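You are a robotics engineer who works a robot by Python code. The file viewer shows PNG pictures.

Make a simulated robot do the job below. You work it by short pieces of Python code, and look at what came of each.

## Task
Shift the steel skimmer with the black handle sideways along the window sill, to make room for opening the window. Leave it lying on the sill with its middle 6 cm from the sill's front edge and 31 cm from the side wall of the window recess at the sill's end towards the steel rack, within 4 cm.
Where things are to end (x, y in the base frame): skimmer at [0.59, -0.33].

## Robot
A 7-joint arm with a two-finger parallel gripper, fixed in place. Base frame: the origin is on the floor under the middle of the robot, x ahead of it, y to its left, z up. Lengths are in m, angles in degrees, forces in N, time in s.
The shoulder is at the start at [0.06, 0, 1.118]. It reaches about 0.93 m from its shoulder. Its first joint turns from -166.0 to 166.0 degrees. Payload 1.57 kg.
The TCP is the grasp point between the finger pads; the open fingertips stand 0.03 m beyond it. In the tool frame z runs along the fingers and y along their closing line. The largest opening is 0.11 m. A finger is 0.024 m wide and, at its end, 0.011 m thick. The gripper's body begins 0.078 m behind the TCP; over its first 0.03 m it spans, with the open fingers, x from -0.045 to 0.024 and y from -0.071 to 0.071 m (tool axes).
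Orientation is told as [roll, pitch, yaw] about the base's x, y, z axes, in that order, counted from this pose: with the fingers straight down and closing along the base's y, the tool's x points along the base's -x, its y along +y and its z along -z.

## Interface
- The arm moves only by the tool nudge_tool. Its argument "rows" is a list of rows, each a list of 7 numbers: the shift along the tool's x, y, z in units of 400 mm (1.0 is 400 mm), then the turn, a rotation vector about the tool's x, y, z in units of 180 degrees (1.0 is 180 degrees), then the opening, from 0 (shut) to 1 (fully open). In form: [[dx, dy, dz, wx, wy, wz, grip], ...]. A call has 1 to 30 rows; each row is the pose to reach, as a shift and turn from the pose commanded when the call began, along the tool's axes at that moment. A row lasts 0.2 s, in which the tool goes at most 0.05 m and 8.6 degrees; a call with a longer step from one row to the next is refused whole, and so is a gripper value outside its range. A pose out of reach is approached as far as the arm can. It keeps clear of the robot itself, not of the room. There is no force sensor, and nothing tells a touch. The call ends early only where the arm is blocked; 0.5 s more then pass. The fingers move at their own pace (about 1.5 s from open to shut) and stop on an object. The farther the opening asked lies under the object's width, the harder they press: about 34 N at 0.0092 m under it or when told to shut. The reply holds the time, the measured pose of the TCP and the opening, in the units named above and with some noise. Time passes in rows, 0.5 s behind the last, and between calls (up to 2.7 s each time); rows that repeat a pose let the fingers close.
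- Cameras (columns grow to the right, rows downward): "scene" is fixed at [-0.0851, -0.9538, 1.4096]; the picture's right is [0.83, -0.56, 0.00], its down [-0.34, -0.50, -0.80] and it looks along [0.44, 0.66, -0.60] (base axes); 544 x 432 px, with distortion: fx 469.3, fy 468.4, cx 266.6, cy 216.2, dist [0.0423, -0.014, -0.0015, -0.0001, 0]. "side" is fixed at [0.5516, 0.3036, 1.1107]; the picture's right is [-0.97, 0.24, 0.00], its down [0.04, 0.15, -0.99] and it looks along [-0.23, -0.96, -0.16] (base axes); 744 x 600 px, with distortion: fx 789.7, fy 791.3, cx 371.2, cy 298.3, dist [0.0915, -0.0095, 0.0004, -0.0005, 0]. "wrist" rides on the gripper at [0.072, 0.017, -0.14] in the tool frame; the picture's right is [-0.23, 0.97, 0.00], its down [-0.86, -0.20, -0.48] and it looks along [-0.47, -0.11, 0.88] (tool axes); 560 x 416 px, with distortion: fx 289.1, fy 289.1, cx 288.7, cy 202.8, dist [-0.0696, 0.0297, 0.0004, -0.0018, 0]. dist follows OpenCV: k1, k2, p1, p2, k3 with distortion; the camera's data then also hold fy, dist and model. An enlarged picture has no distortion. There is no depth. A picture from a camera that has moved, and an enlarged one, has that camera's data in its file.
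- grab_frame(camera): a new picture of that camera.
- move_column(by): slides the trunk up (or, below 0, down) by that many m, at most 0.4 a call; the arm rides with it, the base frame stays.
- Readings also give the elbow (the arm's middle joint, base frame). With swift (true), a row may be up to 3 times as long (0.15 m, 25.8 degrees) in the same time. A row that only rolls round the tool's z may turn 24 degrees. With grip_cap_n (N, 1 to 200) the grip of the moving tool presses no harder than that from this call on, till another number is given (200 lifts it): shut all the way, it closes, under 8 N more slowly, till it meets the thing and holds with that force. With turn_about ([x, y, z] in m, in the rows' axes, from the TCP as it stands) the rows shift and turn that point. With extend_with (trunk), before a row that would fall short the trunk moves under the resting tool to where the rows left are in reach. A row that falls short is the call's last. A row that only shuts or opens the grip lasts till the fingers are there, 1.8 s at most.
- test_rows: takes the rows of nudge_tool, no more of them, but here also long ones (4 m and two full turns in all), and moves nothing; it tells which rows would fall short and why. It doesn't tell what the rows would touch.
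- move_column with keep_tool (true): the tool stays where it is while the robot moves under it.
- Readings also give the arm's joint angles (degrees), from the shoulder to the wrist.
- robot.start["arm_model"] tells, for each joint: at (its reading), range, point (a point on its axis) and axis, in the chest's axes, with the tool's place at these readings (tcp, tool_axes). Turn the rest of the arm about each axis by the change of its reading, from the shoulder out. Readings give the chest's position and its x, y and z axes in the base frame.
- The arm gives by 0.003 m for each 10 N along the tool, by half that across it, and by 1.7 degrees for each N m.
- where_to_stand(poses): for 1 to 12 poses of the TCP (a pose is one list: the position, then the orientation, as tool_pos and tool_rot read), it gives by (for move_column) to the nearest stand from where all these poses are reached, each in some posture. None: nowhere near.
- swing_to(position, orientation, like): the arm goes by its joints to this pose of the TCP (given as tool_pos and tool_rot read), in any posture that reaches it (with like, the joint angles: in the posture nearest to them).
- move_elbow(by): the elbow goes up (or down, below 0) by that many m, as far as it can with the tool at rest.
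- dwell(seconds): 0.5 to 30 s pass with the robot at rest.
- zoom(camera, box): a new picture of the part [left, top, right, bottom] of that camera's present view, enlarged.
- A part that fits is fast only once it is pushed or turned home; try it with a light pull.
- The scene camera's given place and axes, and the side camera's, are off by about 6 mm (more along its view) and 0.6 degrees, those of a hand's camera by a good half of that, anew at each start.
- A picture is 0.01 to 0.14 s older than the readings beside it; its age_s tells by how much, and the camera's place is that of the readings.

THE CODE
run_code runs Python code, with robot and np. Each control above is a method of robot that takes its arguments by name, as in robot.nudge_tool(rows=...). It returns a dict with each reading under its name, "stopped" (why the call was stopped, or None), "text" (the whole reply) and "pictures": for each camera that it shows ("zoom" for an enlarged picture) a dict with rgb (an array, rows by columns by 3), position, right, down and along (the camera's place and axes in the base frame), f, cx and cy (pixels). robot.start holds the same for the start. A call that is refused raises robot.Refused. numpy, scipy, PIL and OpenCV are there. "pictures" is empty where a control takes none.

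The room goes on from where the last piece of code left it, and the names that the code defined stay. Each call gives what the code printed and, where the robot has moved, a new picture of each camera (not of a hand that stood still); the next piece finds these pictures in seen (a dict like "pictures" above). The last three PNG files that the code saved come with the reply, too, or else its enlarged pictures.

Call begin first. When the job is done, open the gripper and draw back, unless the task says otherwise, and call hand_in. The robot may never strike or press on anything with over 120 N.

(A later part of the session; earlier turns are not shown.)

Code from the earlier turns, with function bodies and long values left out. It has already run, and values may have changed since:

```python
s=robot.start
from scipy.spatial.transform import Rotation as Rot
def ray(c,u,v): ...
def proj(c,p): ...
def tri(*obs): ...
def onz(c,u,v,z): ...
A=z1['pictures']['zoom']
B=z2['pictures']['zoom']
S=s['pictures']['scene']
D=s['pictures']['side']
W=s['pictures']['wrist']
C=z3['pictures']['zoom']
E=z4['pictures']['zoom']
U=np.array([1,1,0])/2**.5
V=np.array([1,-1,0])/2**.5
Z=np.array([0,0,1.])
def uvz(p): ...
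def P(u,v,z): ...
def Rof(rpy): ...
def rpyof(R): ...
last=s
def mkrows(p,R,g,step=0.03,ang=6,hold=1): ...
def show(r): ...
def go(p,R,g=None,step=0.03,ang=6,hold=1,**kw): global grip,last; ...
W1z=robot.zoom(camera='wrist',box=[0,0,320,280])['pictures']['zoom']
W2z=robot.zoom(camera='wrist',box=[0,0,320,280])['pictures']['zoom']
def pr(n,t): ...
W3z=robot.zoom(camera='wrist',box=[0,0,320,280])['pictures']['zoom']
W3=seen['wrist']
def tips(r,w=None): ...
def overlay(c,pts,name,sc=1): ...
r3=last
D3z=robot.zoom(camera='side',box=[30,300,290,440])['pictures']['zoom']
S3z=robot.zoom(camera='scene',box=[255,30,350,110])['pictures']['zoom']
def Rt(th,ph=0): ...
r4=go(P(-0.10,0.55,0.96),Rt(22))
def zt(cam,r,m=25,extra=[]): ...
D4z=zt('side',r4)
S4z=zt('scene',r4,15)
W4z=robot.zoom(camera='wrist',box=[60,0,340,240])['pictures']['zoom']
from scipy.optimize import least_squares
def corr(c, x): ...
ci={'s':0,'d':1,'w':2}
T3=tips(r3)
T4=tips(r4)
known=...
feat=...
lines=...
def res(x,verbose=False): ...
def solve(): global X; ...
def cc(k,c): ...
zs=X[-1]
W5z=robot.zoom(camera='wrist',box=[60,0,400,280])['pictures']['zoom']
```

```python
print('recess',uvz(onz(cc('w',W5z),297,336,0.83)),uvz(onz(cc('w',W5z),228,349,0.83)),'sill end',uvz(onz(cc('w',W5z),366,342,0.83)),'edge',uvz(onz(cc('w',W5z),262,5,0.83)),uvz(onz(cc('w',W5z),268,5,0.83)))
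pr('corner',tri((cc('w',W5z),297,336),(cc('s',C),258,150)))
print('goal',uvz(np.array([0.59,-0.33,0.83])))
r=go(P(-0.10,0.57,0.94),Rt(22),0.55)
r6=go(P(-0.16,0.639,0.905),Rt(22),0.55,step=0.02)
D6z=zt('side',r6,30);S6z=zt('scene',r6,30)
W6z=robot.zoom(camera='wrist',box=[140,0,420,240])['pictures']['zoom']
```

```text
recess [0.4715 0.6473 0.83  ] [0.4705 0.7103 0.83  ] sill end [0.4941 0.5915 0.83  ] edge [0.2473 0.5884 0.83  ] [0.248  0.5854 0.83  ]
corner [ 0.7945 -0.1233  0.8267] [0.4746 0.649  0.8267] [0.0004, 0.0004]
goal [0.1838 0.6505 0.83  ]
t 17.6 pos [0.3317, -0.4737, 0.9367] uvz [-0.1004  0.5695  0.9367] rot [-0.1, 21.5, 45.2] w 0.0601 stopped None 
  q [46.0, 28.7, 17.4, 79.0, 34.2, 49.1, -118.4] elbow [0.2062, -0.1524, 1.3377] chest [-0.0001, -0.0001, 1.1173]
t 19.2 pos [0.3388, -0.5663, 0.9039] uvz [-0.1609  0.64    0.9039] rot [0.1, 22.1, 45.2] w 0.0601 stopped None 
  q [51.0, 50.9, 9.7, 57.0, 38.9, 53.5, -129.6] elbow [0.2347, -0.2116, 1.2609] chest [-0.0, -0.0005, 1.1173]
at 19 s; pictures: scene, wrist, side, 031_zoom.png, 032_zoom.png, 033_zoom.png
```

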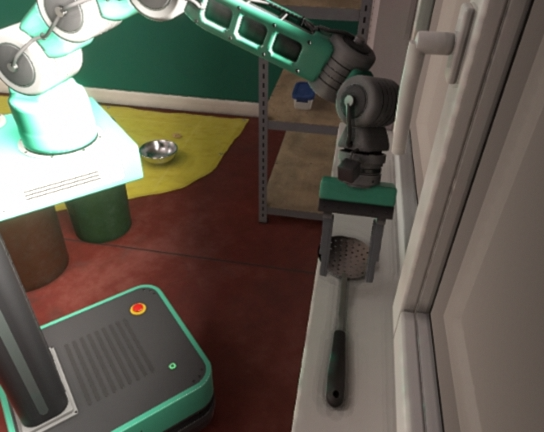

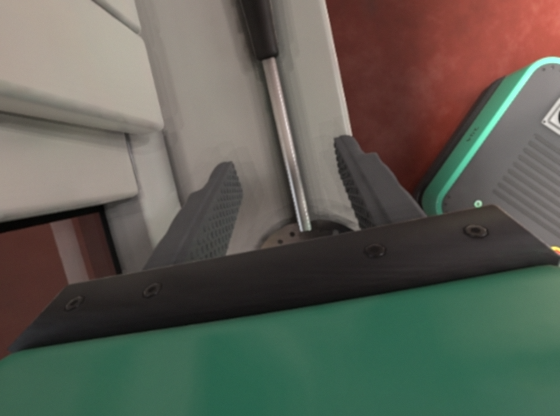

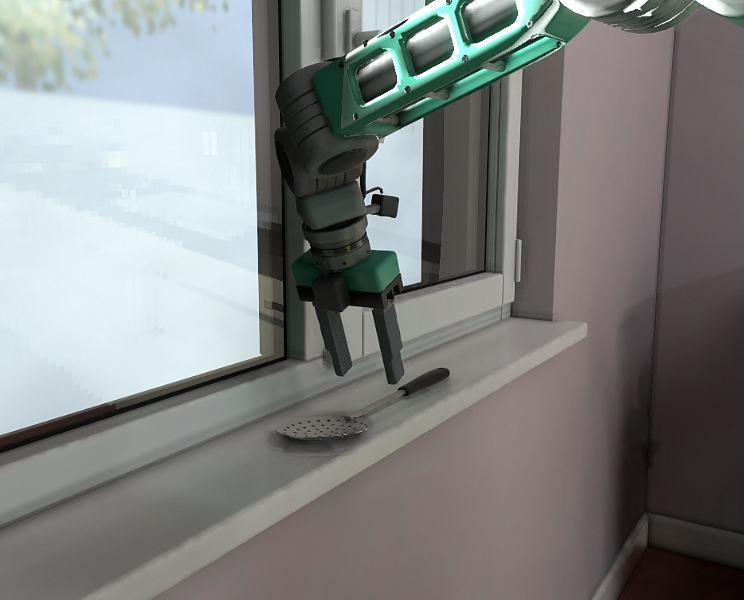

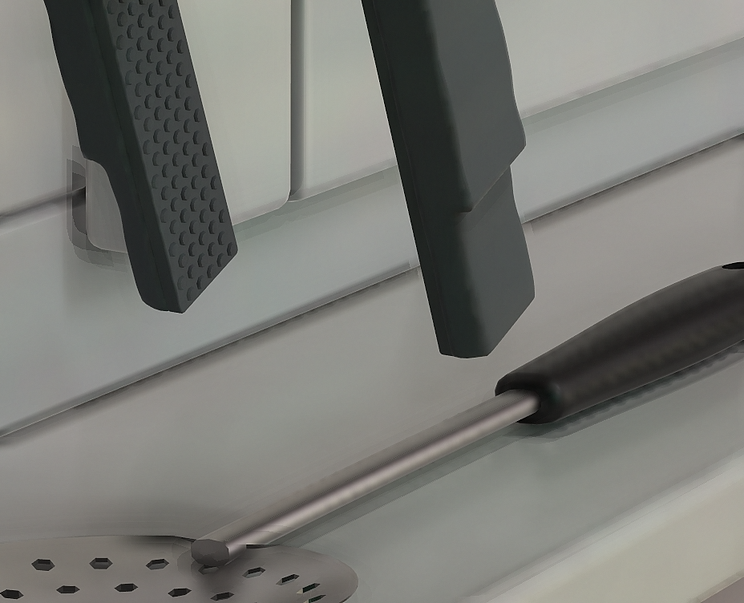

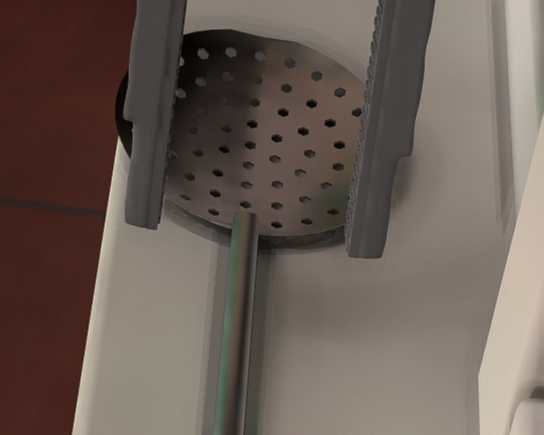

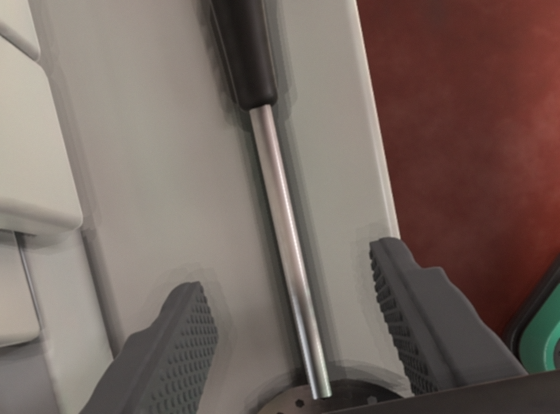

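```python
W6=seen['wrist'];S6=seen['scene'];D6=seen['side']
T6=tips(r6)
known+=[('d',D6z,T6[(-1,-1,0)],182,313),('d',D6z,T6[(1,-1,0)],239,249),('d',D6z,T6[(-1,1,0)],439,354),('d',D6z,T6[(1,1,1)],536,295),('d',D6z,T6[(-1,1,1)],489,358),
 ('s',S6z,T6[(1,-1,0)],347,256),('s',S6z,T6[(1,-1,1)],382,259),('s',S6z,T6[(1,1,0)],158,229),('s',S6z,T6[(1,1,1)],125,226),
 ('w',W6z,T6[(1,-1,0)],200,281),('w',W6z,T6[(-1,-1,0)],218,331),('w',W6z,T6[(1,1,0)],370,242)]
feat['rodend']=[('s',A,260,120),('s',S6z,245,212),('d',D6z,209,541),('w',W2z,240,163),('w',W4z,287,302),('w',W6z,322,397)]
feat['hstart']=[('d',D6z,520,391),('d',D4z,293,481),('w',W4z,231,68),('w',W6z,261,107)]
feat['corner']=[('w',W5z,297,336),('s',C,258,150)]
lines['back']+=[('d',D6z,740,135),('d',D6z,5,435),('w',W6z,85,235),('w',W6z,112,350),('w',W5z,5,62),('w',W5z,163,292)]
solve()
am=s['arm_model']
def fk(q,chest=np.array([0,0,1.1173])):
    Rr=np.eye(3);t=np.zeros(3);pts=[];axs=[]
    for i in range(7):
        p=Rr@np.array(am['point'][i])+t;a=Rr@np.array(am['axis'][i]);pts.append(p+chest);axs.append(a)
        Q=Rot.from_rotvec(a/np.linalg.norm(a)*np.radians(q[i]-am['at'][i])).as_matrix()
        Rr=Q@Rr;t=Q@(t-p)+p
    return np.array(pts),np.array(axs),Rr@np.array(am['tcp'])+t+chest,Rr@np.array(am['tool_axes']).T
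def ik(p,R,q0):
    f=lambda q:np.r_[(fk(q)[2]-p)*100,Rot.from_matrix(fk(q)[3]@R.T).as_rotvec()*20,(q-q0)*0.001]
    return least_squares(f,np.array(q0,float)).x
pts,axs,tcp,_=fk(r6['joint angles']);print(tcp,r6['tool_pos'])
whb=X[27:30]
for th in (22,26,30):
    q=ik(P(-0.278,0.639,0.862),Rt(th),np.array(r6['joint angles']))
    pts,axs,tcp,_=fk(q);print(th,q)
    for j in (4,5): print('  j',j+1,uvz(pts[j]),uvz(axs[j]),'d',uvz(pts[j]-whb),np.linalg.norm(pts[j]-whb))
pts,axs,tcp,_=fk(r6['joint angles'])
a=robot.zoom(camera='scene',box=[290,10,450,170])['pictures']['zoom'];b=robot.zoom(camera='side',box=[240,30,440,250])['pictures']['zoom']
ex=[pts[4],pts[5],pts[5]+0.05*axs[5],pts[5]-0.05*axs[5],pts[5]+0.05*Z,pts[4]+0.05*Z,whb]
overlay(cc('s',a),ex,'a.png');overlay(cc('d',b),ex,'b.png')
```

```text
cost 32.278507497898474 191
[[ 0.2655  0.2779  0.0315  3.4919 -0.0916  1.4262]
 [-0.1199  0.1924 -0.3943  3.7517 -2.0442  0.5049]
 [-0.0794  0.1016 -0.1039  2.6202  5.0106  9.8788]]
hole [-0.3623  0.6405  0.8434] [0.001  0.0013 0.0011]
rodend [-0.1233  0.6388  0.8373] [0.0008 0.0008 0.0011]
hstart [-0.2508  0.6388  0.839 ] [0.001  0.0017 0.0014]
whb [-0.2452  0.6746  1.1481] [0.002  0.0027 0.0015]
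corner [0.4759 0.6493 0.8256] [0.004  0.003  0.0036]
ang 44.93162224746847 [0.7333 0.8293] [0.0025 0.0021]
[ 0.3389 -0.5656  0.9046] [0.3388, -0.5663, 0.9039]
22 [  61.9737   64.161     5.3774   45.7302   35.9046   52.3557 -138.0494]
  j 5 [-0.1271  0.598   1.1139] [ 0.1246 -0.4083 -0.9043] d [ 0.1181 -0.0766 -0.0341] 0.1448338926157738
  j 6 [-0.1869  0.6389  1.0873] [ 0.6198  0.7437 -0.2504] d [ 0.0582 -0.0357 -0.0608] 0.09140474480603494
26 [  60.2433   64.0743    5.8226   46.6696   39.9331   48.7975 -139.0739]
  j 5 [-0.1096  0.6008  1.1068] [ 0.1176 -0.4315 -0.8944] d [ 0.1355 -0.0737 -0.0413] 0.1597116806746395
  j 6 [-0.1715  0.6389  1.0804] [ 0.5888  0.7555 -0.2872] d [ 0.0737 -0.0357 -0.0677] 0.10623167854610355
30 [  58.5743   64.3684    6.1598   47.2671   43.7435   45.3506 -139.8318]
  j 5 [-0.0929  0.6035  1.0984] [ 0.1094 -0.4533 -0.8846] d [ 0.1522 -0.0711 -0.0497] 0.1752229183150877
  j 6 [-0.1565  0.6389  1.0724] [ 0.5586  0.7641 -0.3225] d [ 0.0887 -0.0357 -0.0756] 0.12189474209696761
at 19 s; pictures: a.png, b.png
```

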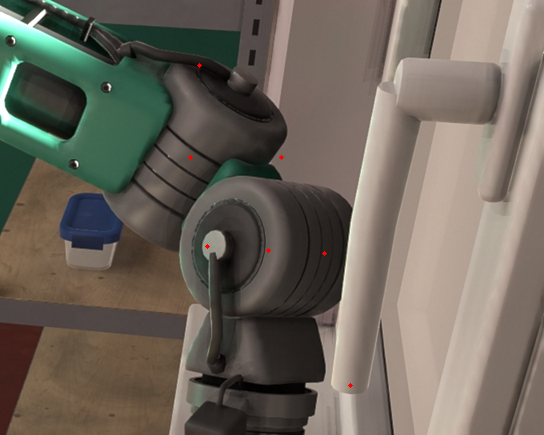

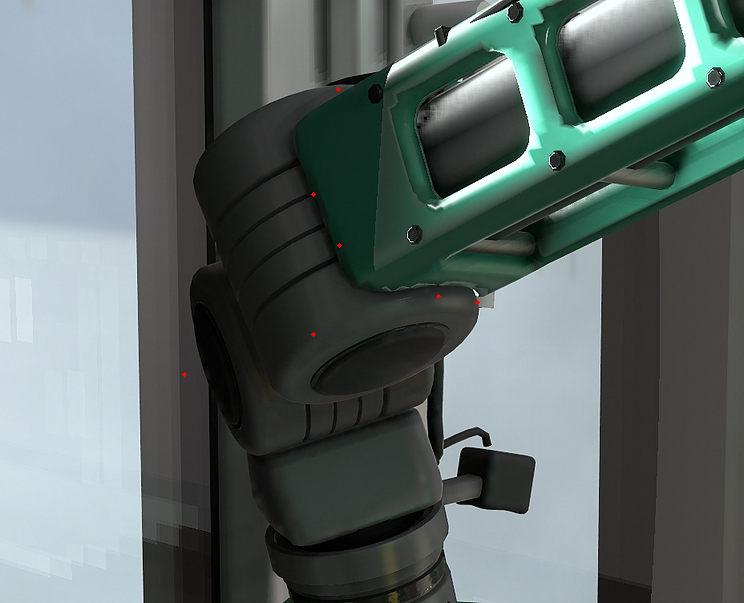

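```python
def onv(c,u,v,vv):
    o,d=ray(c,u,v);return uvz(o+d*(vv-o@V)/(d@V))
print('recess corner other end',onv(cc('d',E),412,307,0.649), onv(cc('d',E),200,287,0.7333))
print('front top/bottom',onv(cc('d',B),400,415,0.592),onv(cc('d',B),400,432,0.5885),onv(cc('d',B),400,522,0.5895))
pr('strip',tri((cc('w',W6z),82,226),(cc('w',W4z),78,156),(cc('d',B),275,164)))
print('handle front top/bottom',onv(cc('d',D6z),525,373,0.639),onv(cc('d',D6z),535,424,0.637))
print('rod end top/bottom',onv(cc('d',D6z),209,540,0.639),onv(cc('d',D6z),209,567,0.639))
print('handle mid top/bottom',onv(cc('d',D4z),420,399,0.642),onv(cc('d',D4z),440,455,0.634))
e=robot.zoom(camera='side',box=[270,390,390,480])['pictures']['zoom']
```

```text
recess corner other end [-0.8697  0.649   0.8279] [-0.8637  0.7333  0.8281]
front top/bottom [-0.1006  0.592   0.8298] [-0.0949  0.5885  0.8268] [-0.097   0.5895  0.7974]
strip [ 0.3533 -0.6562  0.8684] [-0.2142  0.7138  0.8684] [0.0009, 0.0008, 0.001]
handle front top/bottom [-0.252   0.639   0.8426] [-0.2533  0.637   0.8309]
rod end top/bottom [-0.1227  0.639   0.8388] [-0.1228  0.639   0.8332]
handle mid top/bottom [-0.3387  0.642   0.8447] [-0.3376  0.634   0.8279]
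at 19 s; pictures: 037_zoom.png
```

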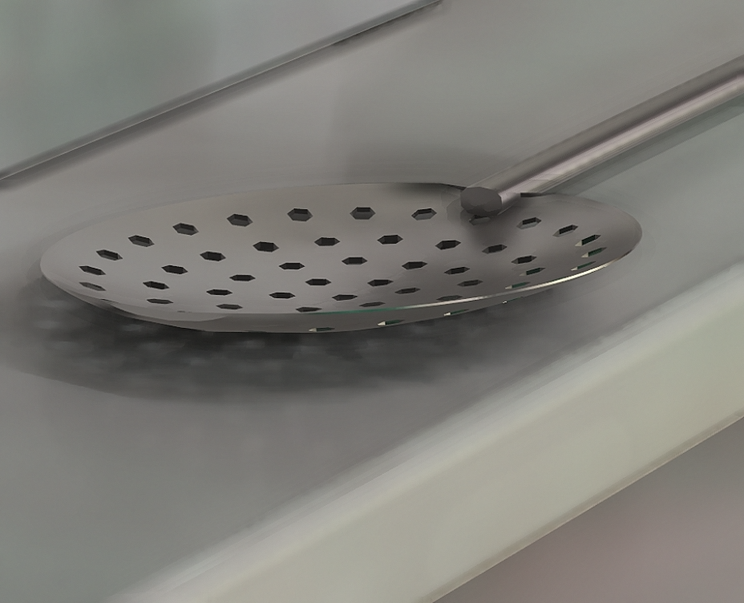

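```python
r7=go(P(-0.205,0.639,0.872),Rt(15),0.35,step=0.012,ang=2,hold=2)
D7z=zt('side',r7,35);S7z=zt('scene',r7,30)
W7z=robot.zoom(camera='wrist',box=[190,50,410,250])['pictures']['zoom']
```

```text
t 20.7 pos [0.3061, -0.5967, 0.8758] uvz [-0.2055  0.6384  0.8758] rot [0.0, 15.1, 44.8] w 0.0384 stopped None 
  q [58.9, 54.6, 9.6, 53.1, 27.1, 55.9, -127.1] elbow [0.2062, -0.245, 1.2413] chest [-0.0001, -0.0003, 1.1173]
at 21 s; pictures: scene, wrist, side, 039_zoom.png, 040_zoom.png, 041_zoom.png
```

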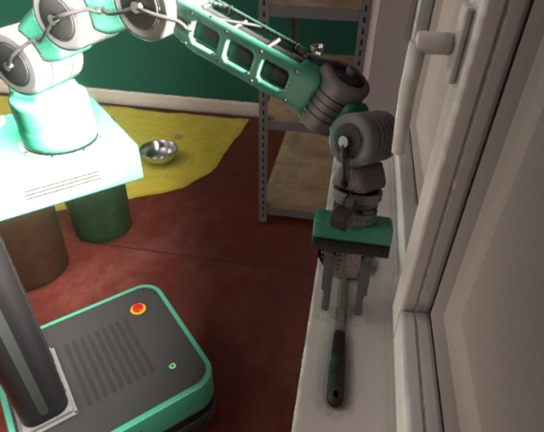

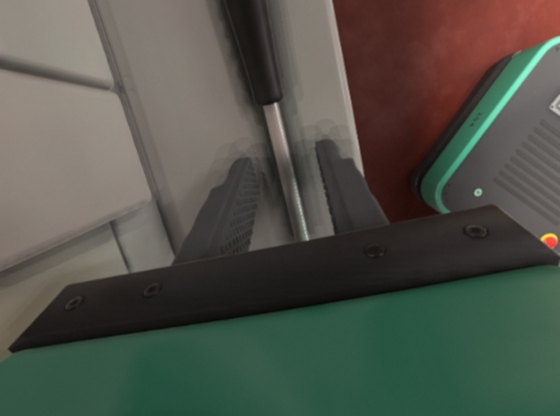

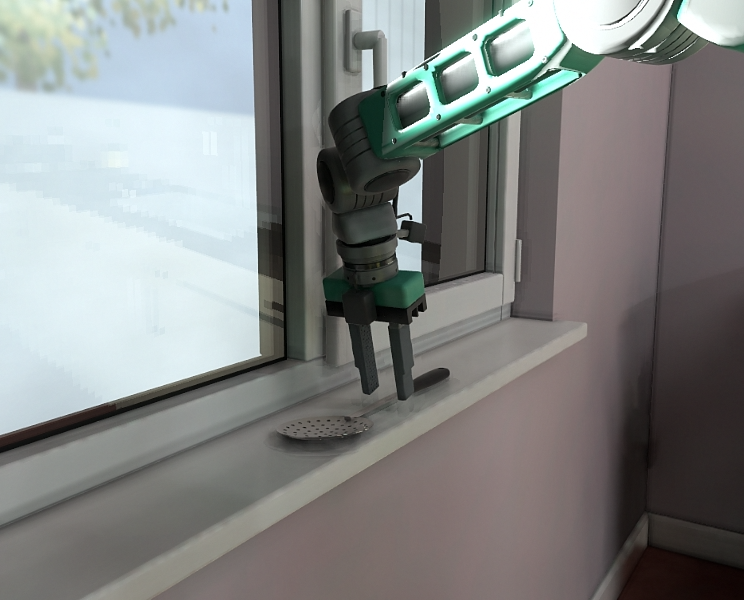

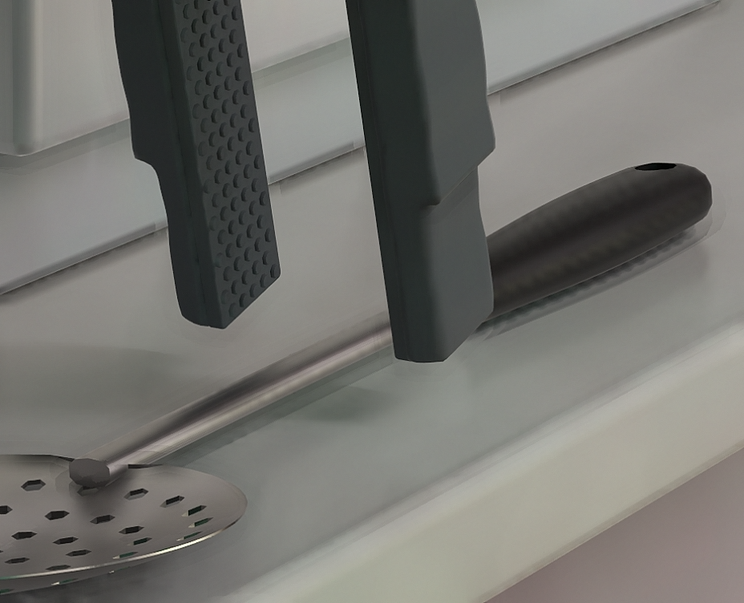

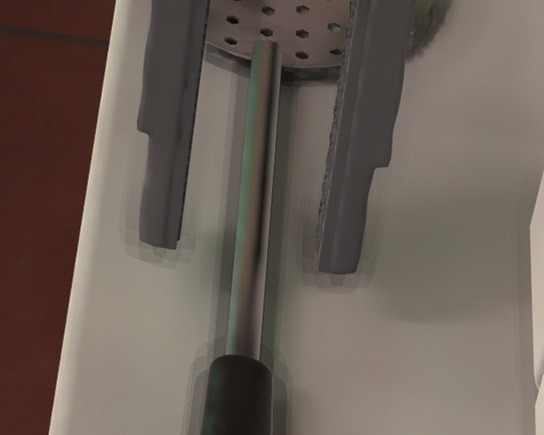

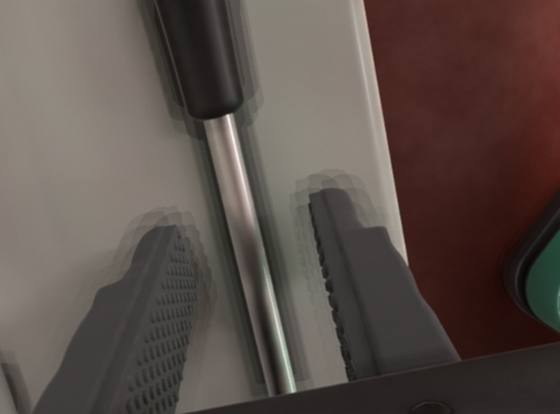

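```python
def avg(n=4):
    global last
    rs=[robot.dwell(seconds=0.5) for i in range(n)]
    ps=np.array([r['tool_pos'] for r in rs]);ro=np.array([r['tool_rot'] for r in rs])
    last=dict(rs[-1]);last['tool_pos']=list(ps.mean(0));last['tool_rot']=list(ro.mean(0))
    print('avg',uvz(ps.mean(0)),ps.std(0),ro.mean(0),'w',[r['width'] for r in rs],'fk',uvz(fk(rs[-1]['joint angles'])[2]))
    return last
ra=avg(5)
T7=tips(ra)
print('seen corner',onv(cc('d',D7z),223,329,uvz(T7[(-1,-1,0)])[1]),'model',uvz(T7[(-1,-1,0)]))
print('seen corner',onv(cc('d',D7z),395,358,uvz(T7[(-1,1,0)])[1]),'model',uvz(T7[(-1,1,0)]))
print('rod',onv(cc('d',D7z),300,370,0.639))
```

```text
avg [-0.2055  0.6383  0.8758] [0. 0. 0.] [ 0.  15.3 44.8] w [0.0384, 0.0384, 0.0384, 0.0384, 0.0384] fk [-0.2052  0.6378  0.8739]
seen corner [-0.2014  0.6575  0.8417] model [-0.202   0.6575  0.8437]
seen corner [-0.2036  0.6191  0.8412] model [-0.2018  0.6191  0.8437]
rod [-0.2005  0.639   0.8364]
at 23 s; pictures: scene, wrist, side
```

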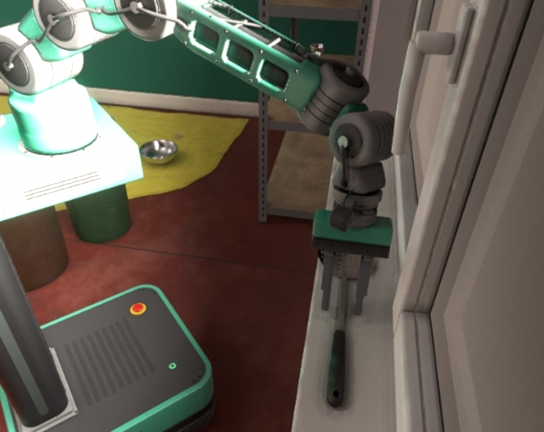

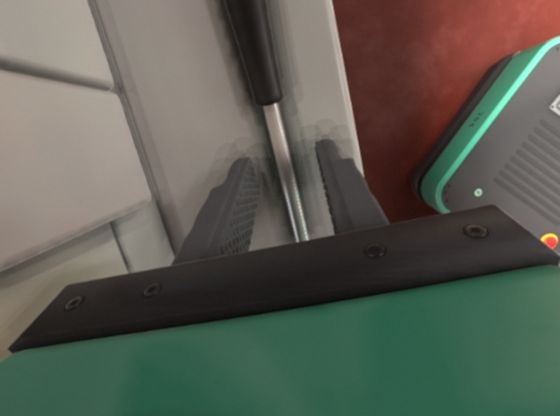

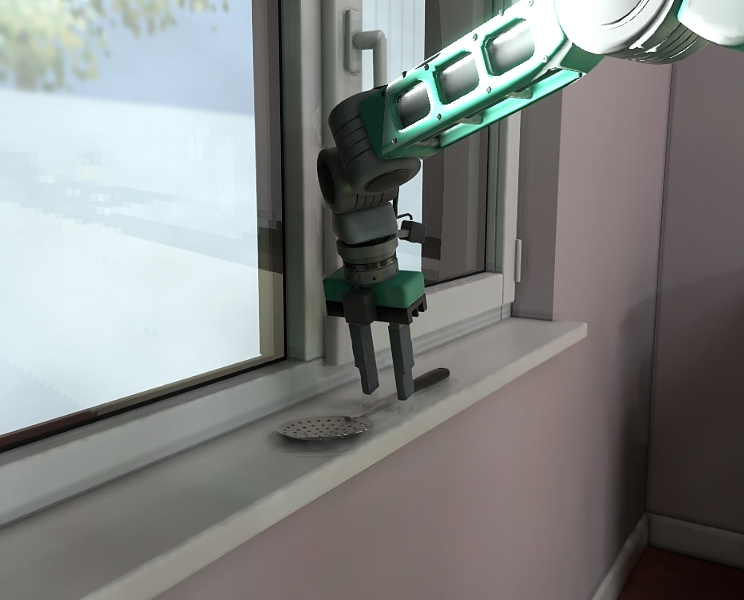

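```python
def rel(d,g=None,step=0.01,hold=2,**kw):
    return go(np.array(last['tool_pos'])+P(*d),Rof(last['tool_rot']),g,step=step,hold=hold,**kw)
r8=rel((0,0.0003,-0.011),step=0.003)
D8z=zt('side',r8,35)
W8z=robot.zoom(camera='wrist',box=[190,50,410,250])['pictures']['zoom']
```

```text
t 24.5 pos [0.3075, -0.5961, 0.8635] uvz [-0.2041  0.6389  0.8635] rot [0.0, 15.3, 44.8] w 0.0384 stopped None 
  q [58.9, 55.7, 9.9, 52.6, 26.5, 55.1, -126.4] elbow [0.2115, -0.2458, 1.2377] chest [-0.0001, -0.0004, 1.1173]
at 25 s; pictures: scene, wrist, side, 050_zoom.png, 051_zoom.png
```

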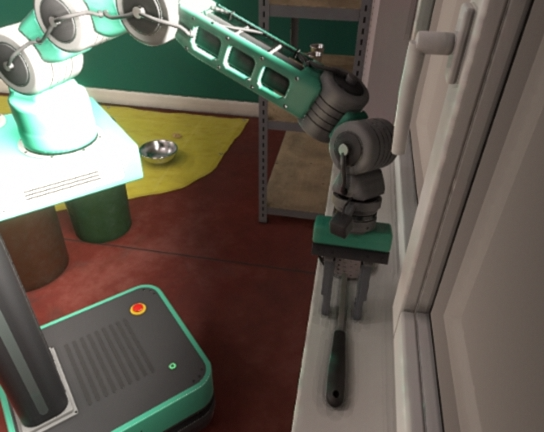

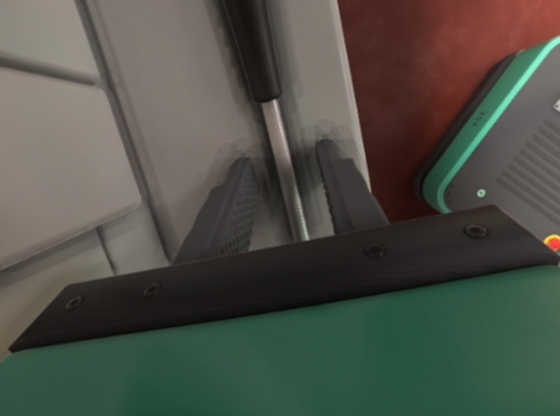

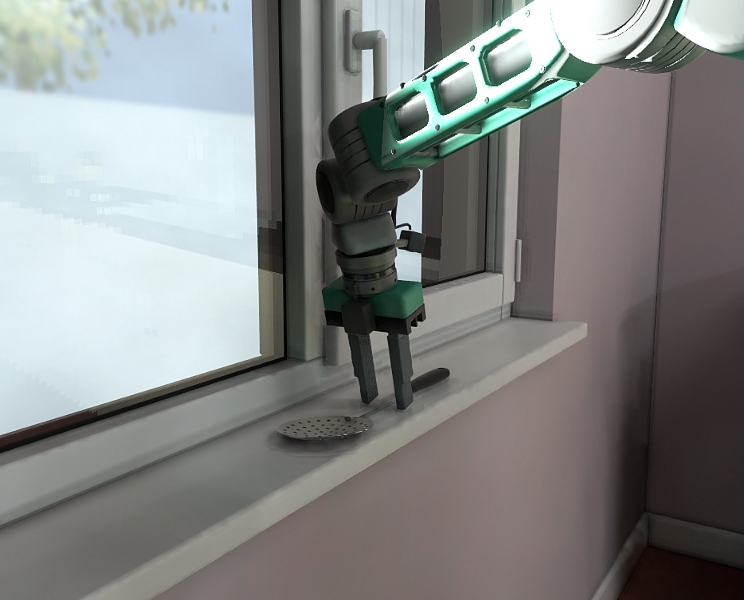

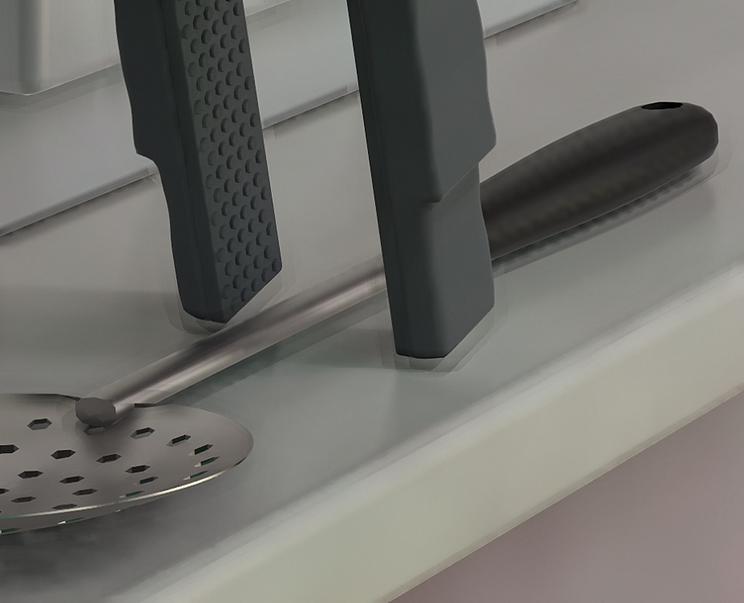

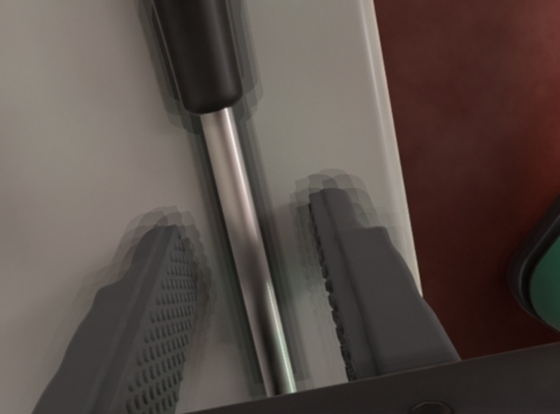

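```python
rows=[[0,0,0,0,0,0,0.2],[0,0,0,0,0,0,0.1],[0,0,0,0,0,0,0.0]]+[[0,0,0,0,0,0,0.0]]*4
last=robot.nudge_tool(rows=rows);grip=0.0;show(last);r9=last
D9z=robot.zoom(camera='side',box=[265,340,465,460])['pictures']['zoom']
W9z=robot.zoom(camera='wrist',box=[190,50,410,250])['pictures']['zoom']
```

```text
t 27.1 pos [0.3075, -0.5965, 0.8633] uvz [-0.2044  0.6392  0.8633] rot [0.0, 15.3, 44.8] w 0.0083 stopped None 
  q [58.9, 55.9, 9.8, 52.5, 26.6, 55.1, -126.5] elbow [0.2053, -0.2442, 1.2363] chest [-0.0001, -0.0004, 1.1173]
at 27 s; pictures: scene, wrist, side, 054_zoom.png, 055_zoom.png
```

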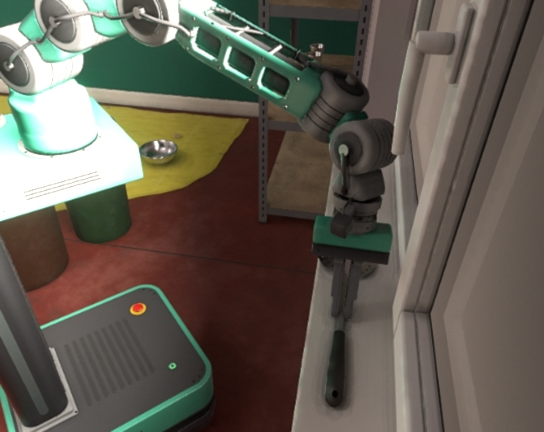

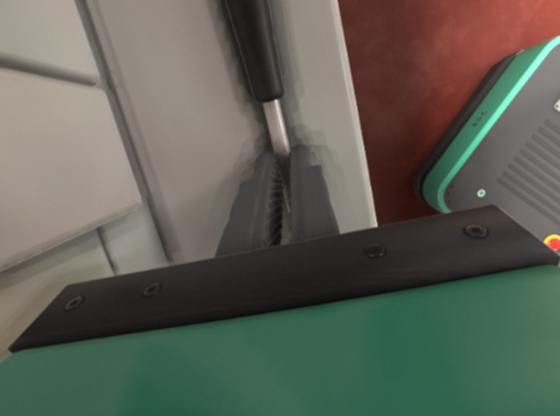

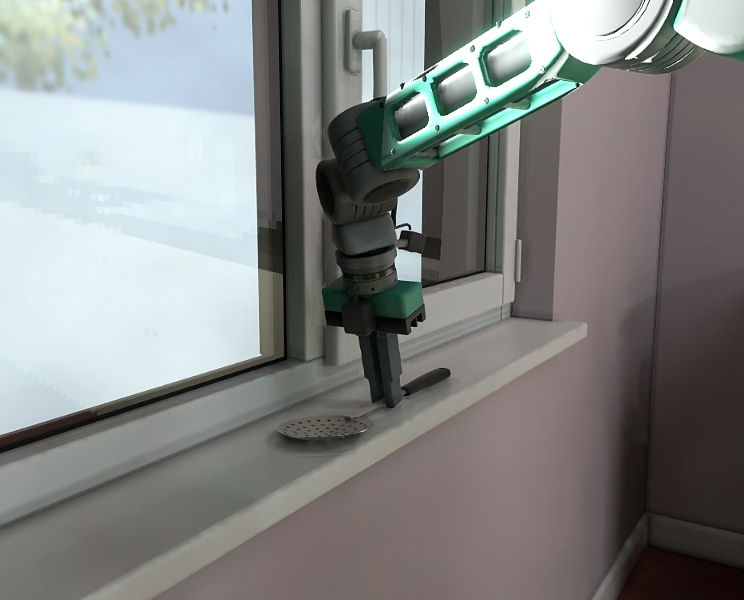

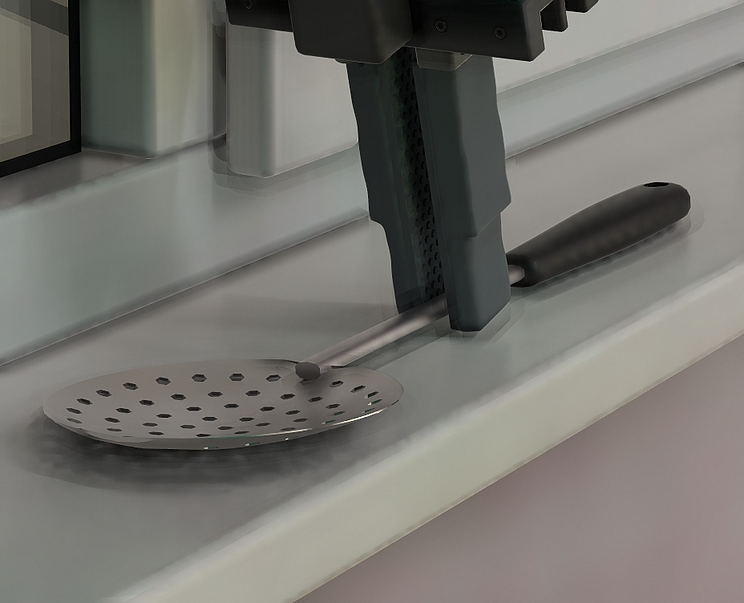

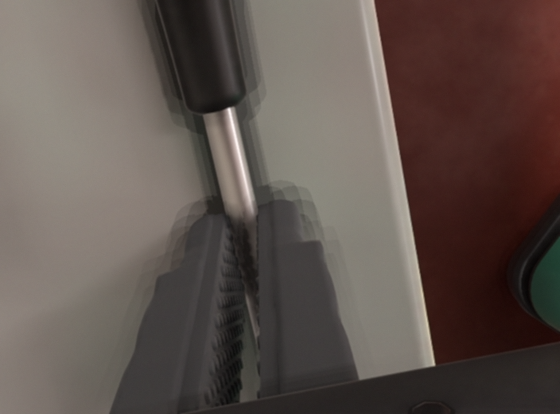

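```python
r10=rel((0.003,0,0.02),step=0.004)
D10z=robot.zoom(camera='side',box=[265,340,465,460])['pictures']['zoom']
# skimmer ends from the first pictures
print('handle end',uvz(onz(cc('s',A),238,407,0.836)),uvz(onz(cc('w',W1z),200,114,0.838)))
print('bowl sides',uvz(onz(cc('s',A),202,72,0.843)),uvz(onz(cc('s',A),328,86,0.843)))
print('bowl tip',uvz(onz(cc('s',A),268,35,0.85)),onv(cc('d',B),160,412,0.639))
```

```text
t 28.8 pos [0.3096, -0.5945, 0.8835] uvz [-0.2015  0.6393  0.8835] rot [0.0, 15.3, 44.8] w 0.0082 stopped None 
  q [58.5, 54.0, 9.3, 53.3, 27.7, 56.7, -127.5] elbow [0.2054, -0.2429, 1.2475] chest [-0.0001, -0.0005, 1.1173]
handle end [-0.3775  0.6407  0.836 ] [-0.3736  0.6371  0.838 ]
bowl sides [-0.0851  0.5875  0.843 ] [-0.0824  0.6906  0.843 ]
bowl tip [-0.0343  0.6385  0.85  ] [-0.0415  0.639   0.8393]
at 29 s; pictures: scene, wrist, side, 058_zoom.png
```

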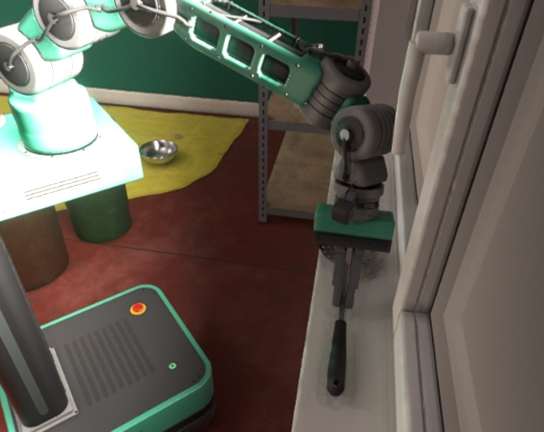

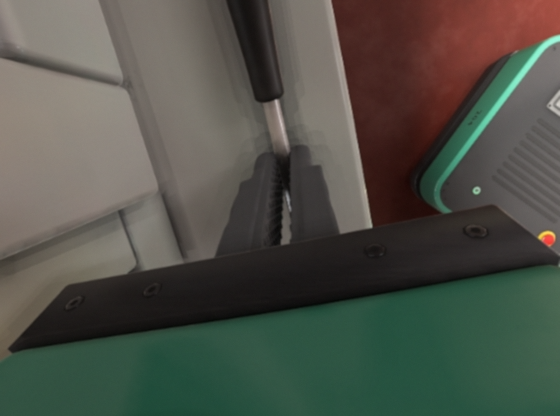

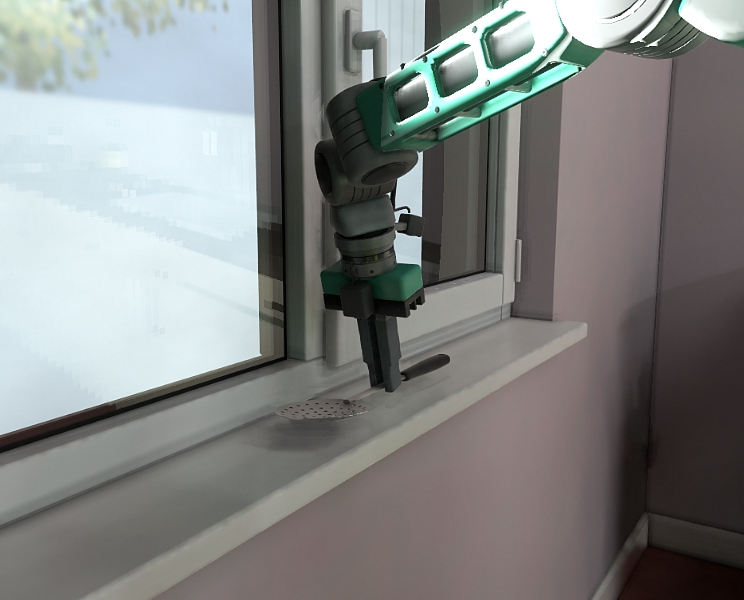

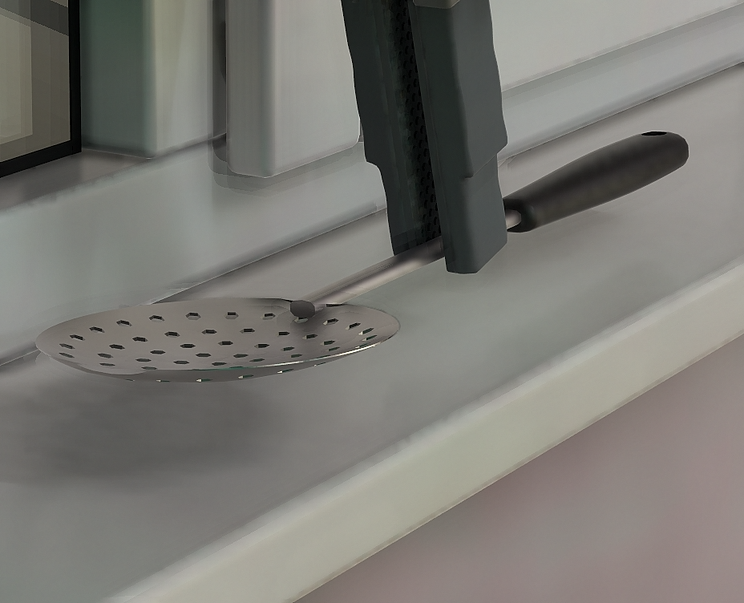

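```python
tgt=P(0.173,0.649,0.8835)
t=robot.test_rows(rows=mkrows(tgt,Rof(last['tool_rot']),0.0,step=0.016));print(t['text'])
if 'every row' in t['text']:
    r11=go(tgt,Rof(last['tool_rot']),0.0,step=0.016,hold=2)
```

```text
every row is in reach
t 34.3 pos [0.5803, -0.3363, 0.8843] uvz [0.1725 0.6481 0.8843] rot [0.0, 15.3, 44.8] w 0.0082 stopped None 
  q [22.6, 62.3, 4.2, 46.1, 41.1, 68.3, -105.7] elbow [0.3329, -0.1146, 1.2196] chest [-0.0, -0.0003, 1.1173]
at 34 s; pictures: scene, wrist, side
```

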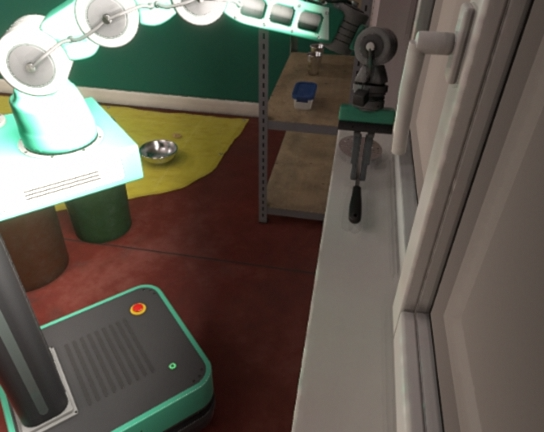

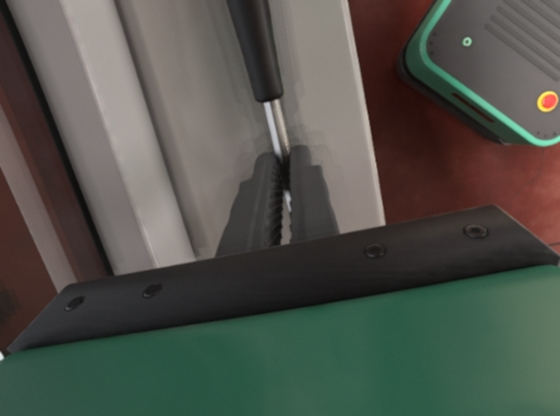

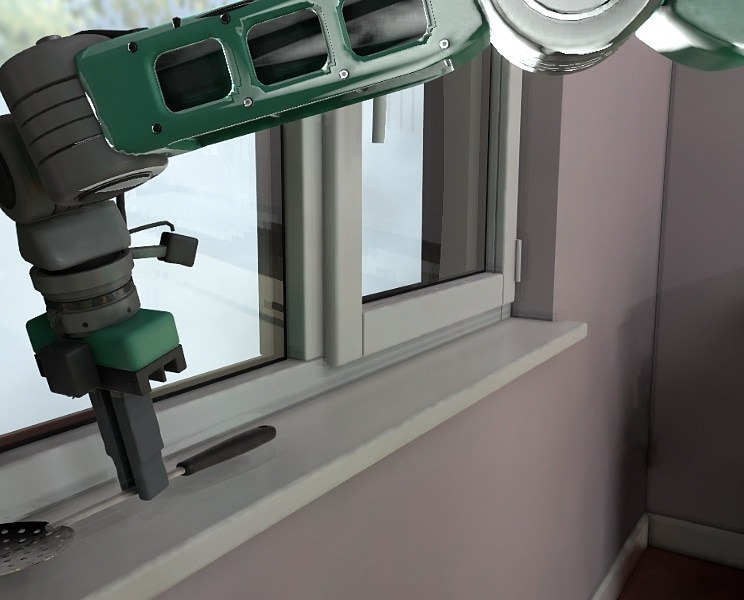

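```python
r12=rel((0,0.0005,-0.0202),step=0.003)
D12z=robot.zoom(camera='side',box=[0,410,290,600])['pictures']['zoom']
```

```text
t 36.2 pos [0.5796, -0.3362, 0.8625] uvz [0.1721 0.6476 0.8625] rot [0.0, 15.3, 44.8] w 0.0082 stopped None 
  q [23.0, 62.9, 5.8, 45.9, 38.0, 66.7, -102.7] elbow [0.334, -0.1183, 1.2116] chest [-0.0001, -0.0004, 1.1173]
at 36 s; pictures: scene, wrist, side, 064_zoom.png
```

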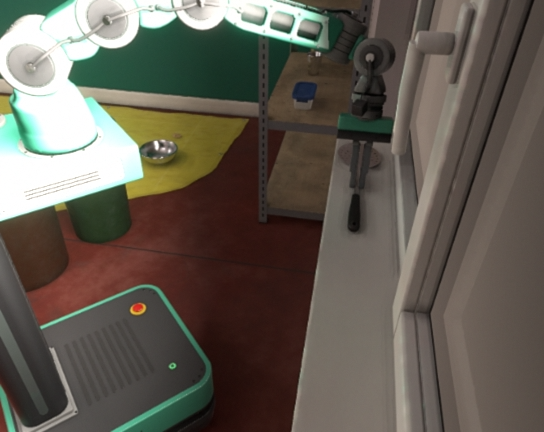

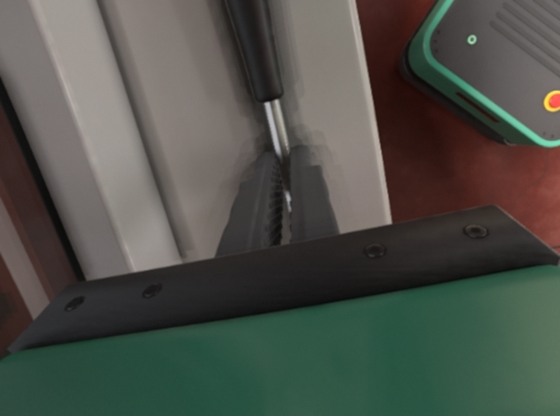

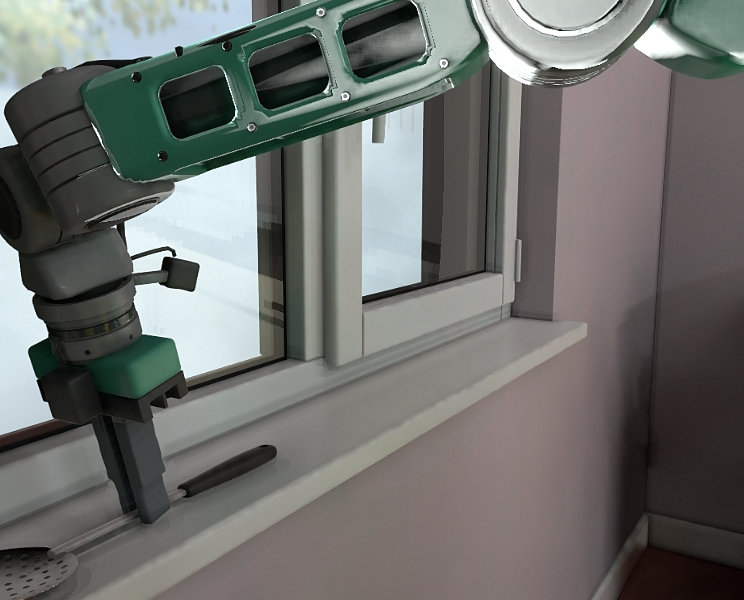

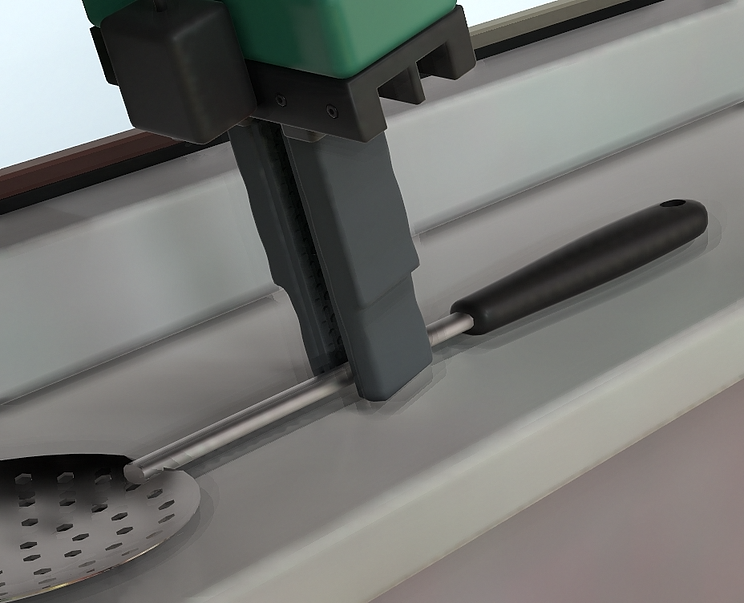

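```python
rows=[[0,0,0,0,0,0,g] for g in (0.08,0.12,0.16,0.22,0.3,0.38,0.38,0.38,0.38)]
last=robot.nudge_tool(rows=rows);grip=0.38;show(last)
r13=rel((0,-0.002,0.05),step=0.008)
D13z=robot.zoom(camera='side',box=[0,410,290,600])['pictures']['zoom']
```

```text
t 39.6 pos [0.5797, -0.3364, 0.8628] uvz [0.172  0.6478 0.8628] rot [0.0, 15.3, 44.7] w 0.042 stopped None 
  q [23.0, 63.0, 5.7, 45.8, 38.2, 66.8, -102.9] elbow [0.3359, -0.1159, 1.2106] chest [-0.0001, -0.0003, 1.1173]
t 41.5 pos [0.5803, -0.3367, 0.9133] uvz [0.1723 0.6484 0.9133] rot [0.0, 15.2, 44.8] w 0.042 stopped None 
  q [22.1, 62.5, 0.3, 46.7, 47.0, 70.7, -111.6] elbow [0.3346, -0.1105, 1.2305] chest [-0.0, -0.0004, 1.1173]
at 42 s; pictures: scene, wrist, side, 068_zoom.png
```

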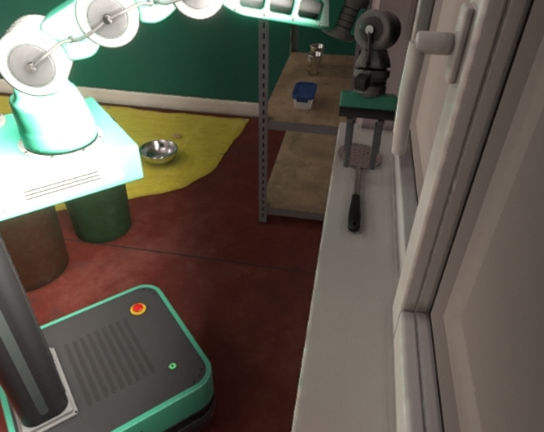

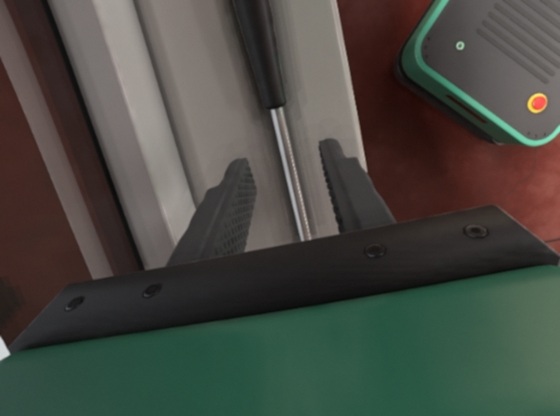

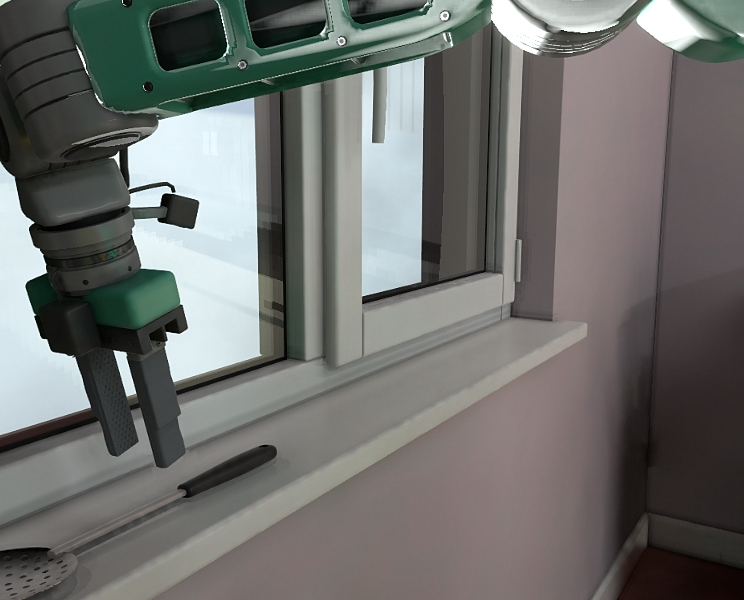

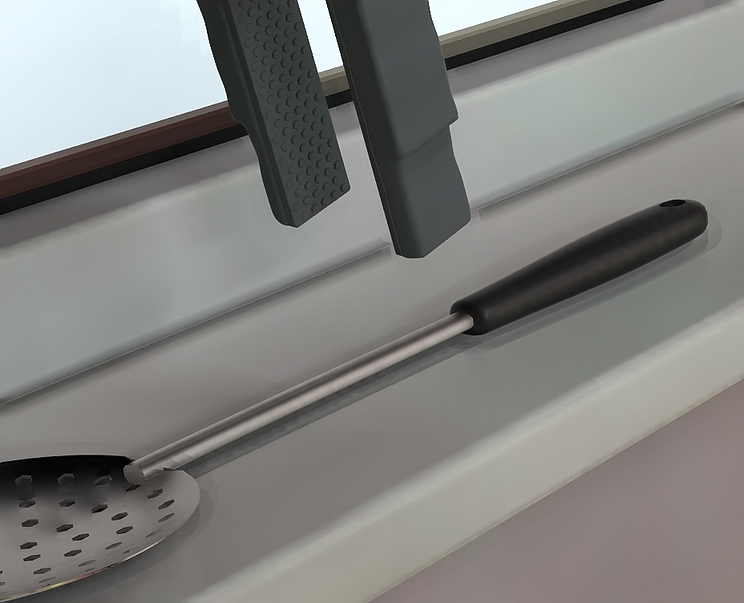

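```python
r14=go(P(0.15,0.44,1.0),Rt(5),0.38,step=0.025)
last=robot.nudge_tool(rows=[[0,0,0,0,0,0,1.0]]*3);grip=1.0
last=robot.dwell(seconds=2);show(last)
SF=robot.zoom(camera='scene',box=[295,115,435,245])['pictures']['zoom']
DF=robot.zoom(camera='side',box=[0,410,290,600])['pictures']['zoom']
```

```text
t 44.1 pos [0.417, -0.2062, 1.0011] uvz [0.1491 0.4407 1.0011] rot [0.1, 5.2, 44.8] w 0.042 stopped None 
  q [25.3, -2.3, 23.7, 100.4, 9.7, 59.6, -78.5] elbow [0.1343, -0.0382, 1.4055] chest [0.0002, -0.0005, 1.1173]
t 47.8 pos [0.4171, -0.2063, 1.001] uvz [0.1491 0.4408 1.001 ] rot [0.3, 4.8, 45.0] w 0.1102 stopped None 
  q [25.7, -2.3, 23.7, 100.3, 8.9, 59.7, -78.3] elbow [0.1338, -0.0386, 1.4068] chest [-0.0001, -0.0003, 1.1173]
at 48 s; pictures: scene, wrist, side, 073_zoom.png, 074_zoom.png
```

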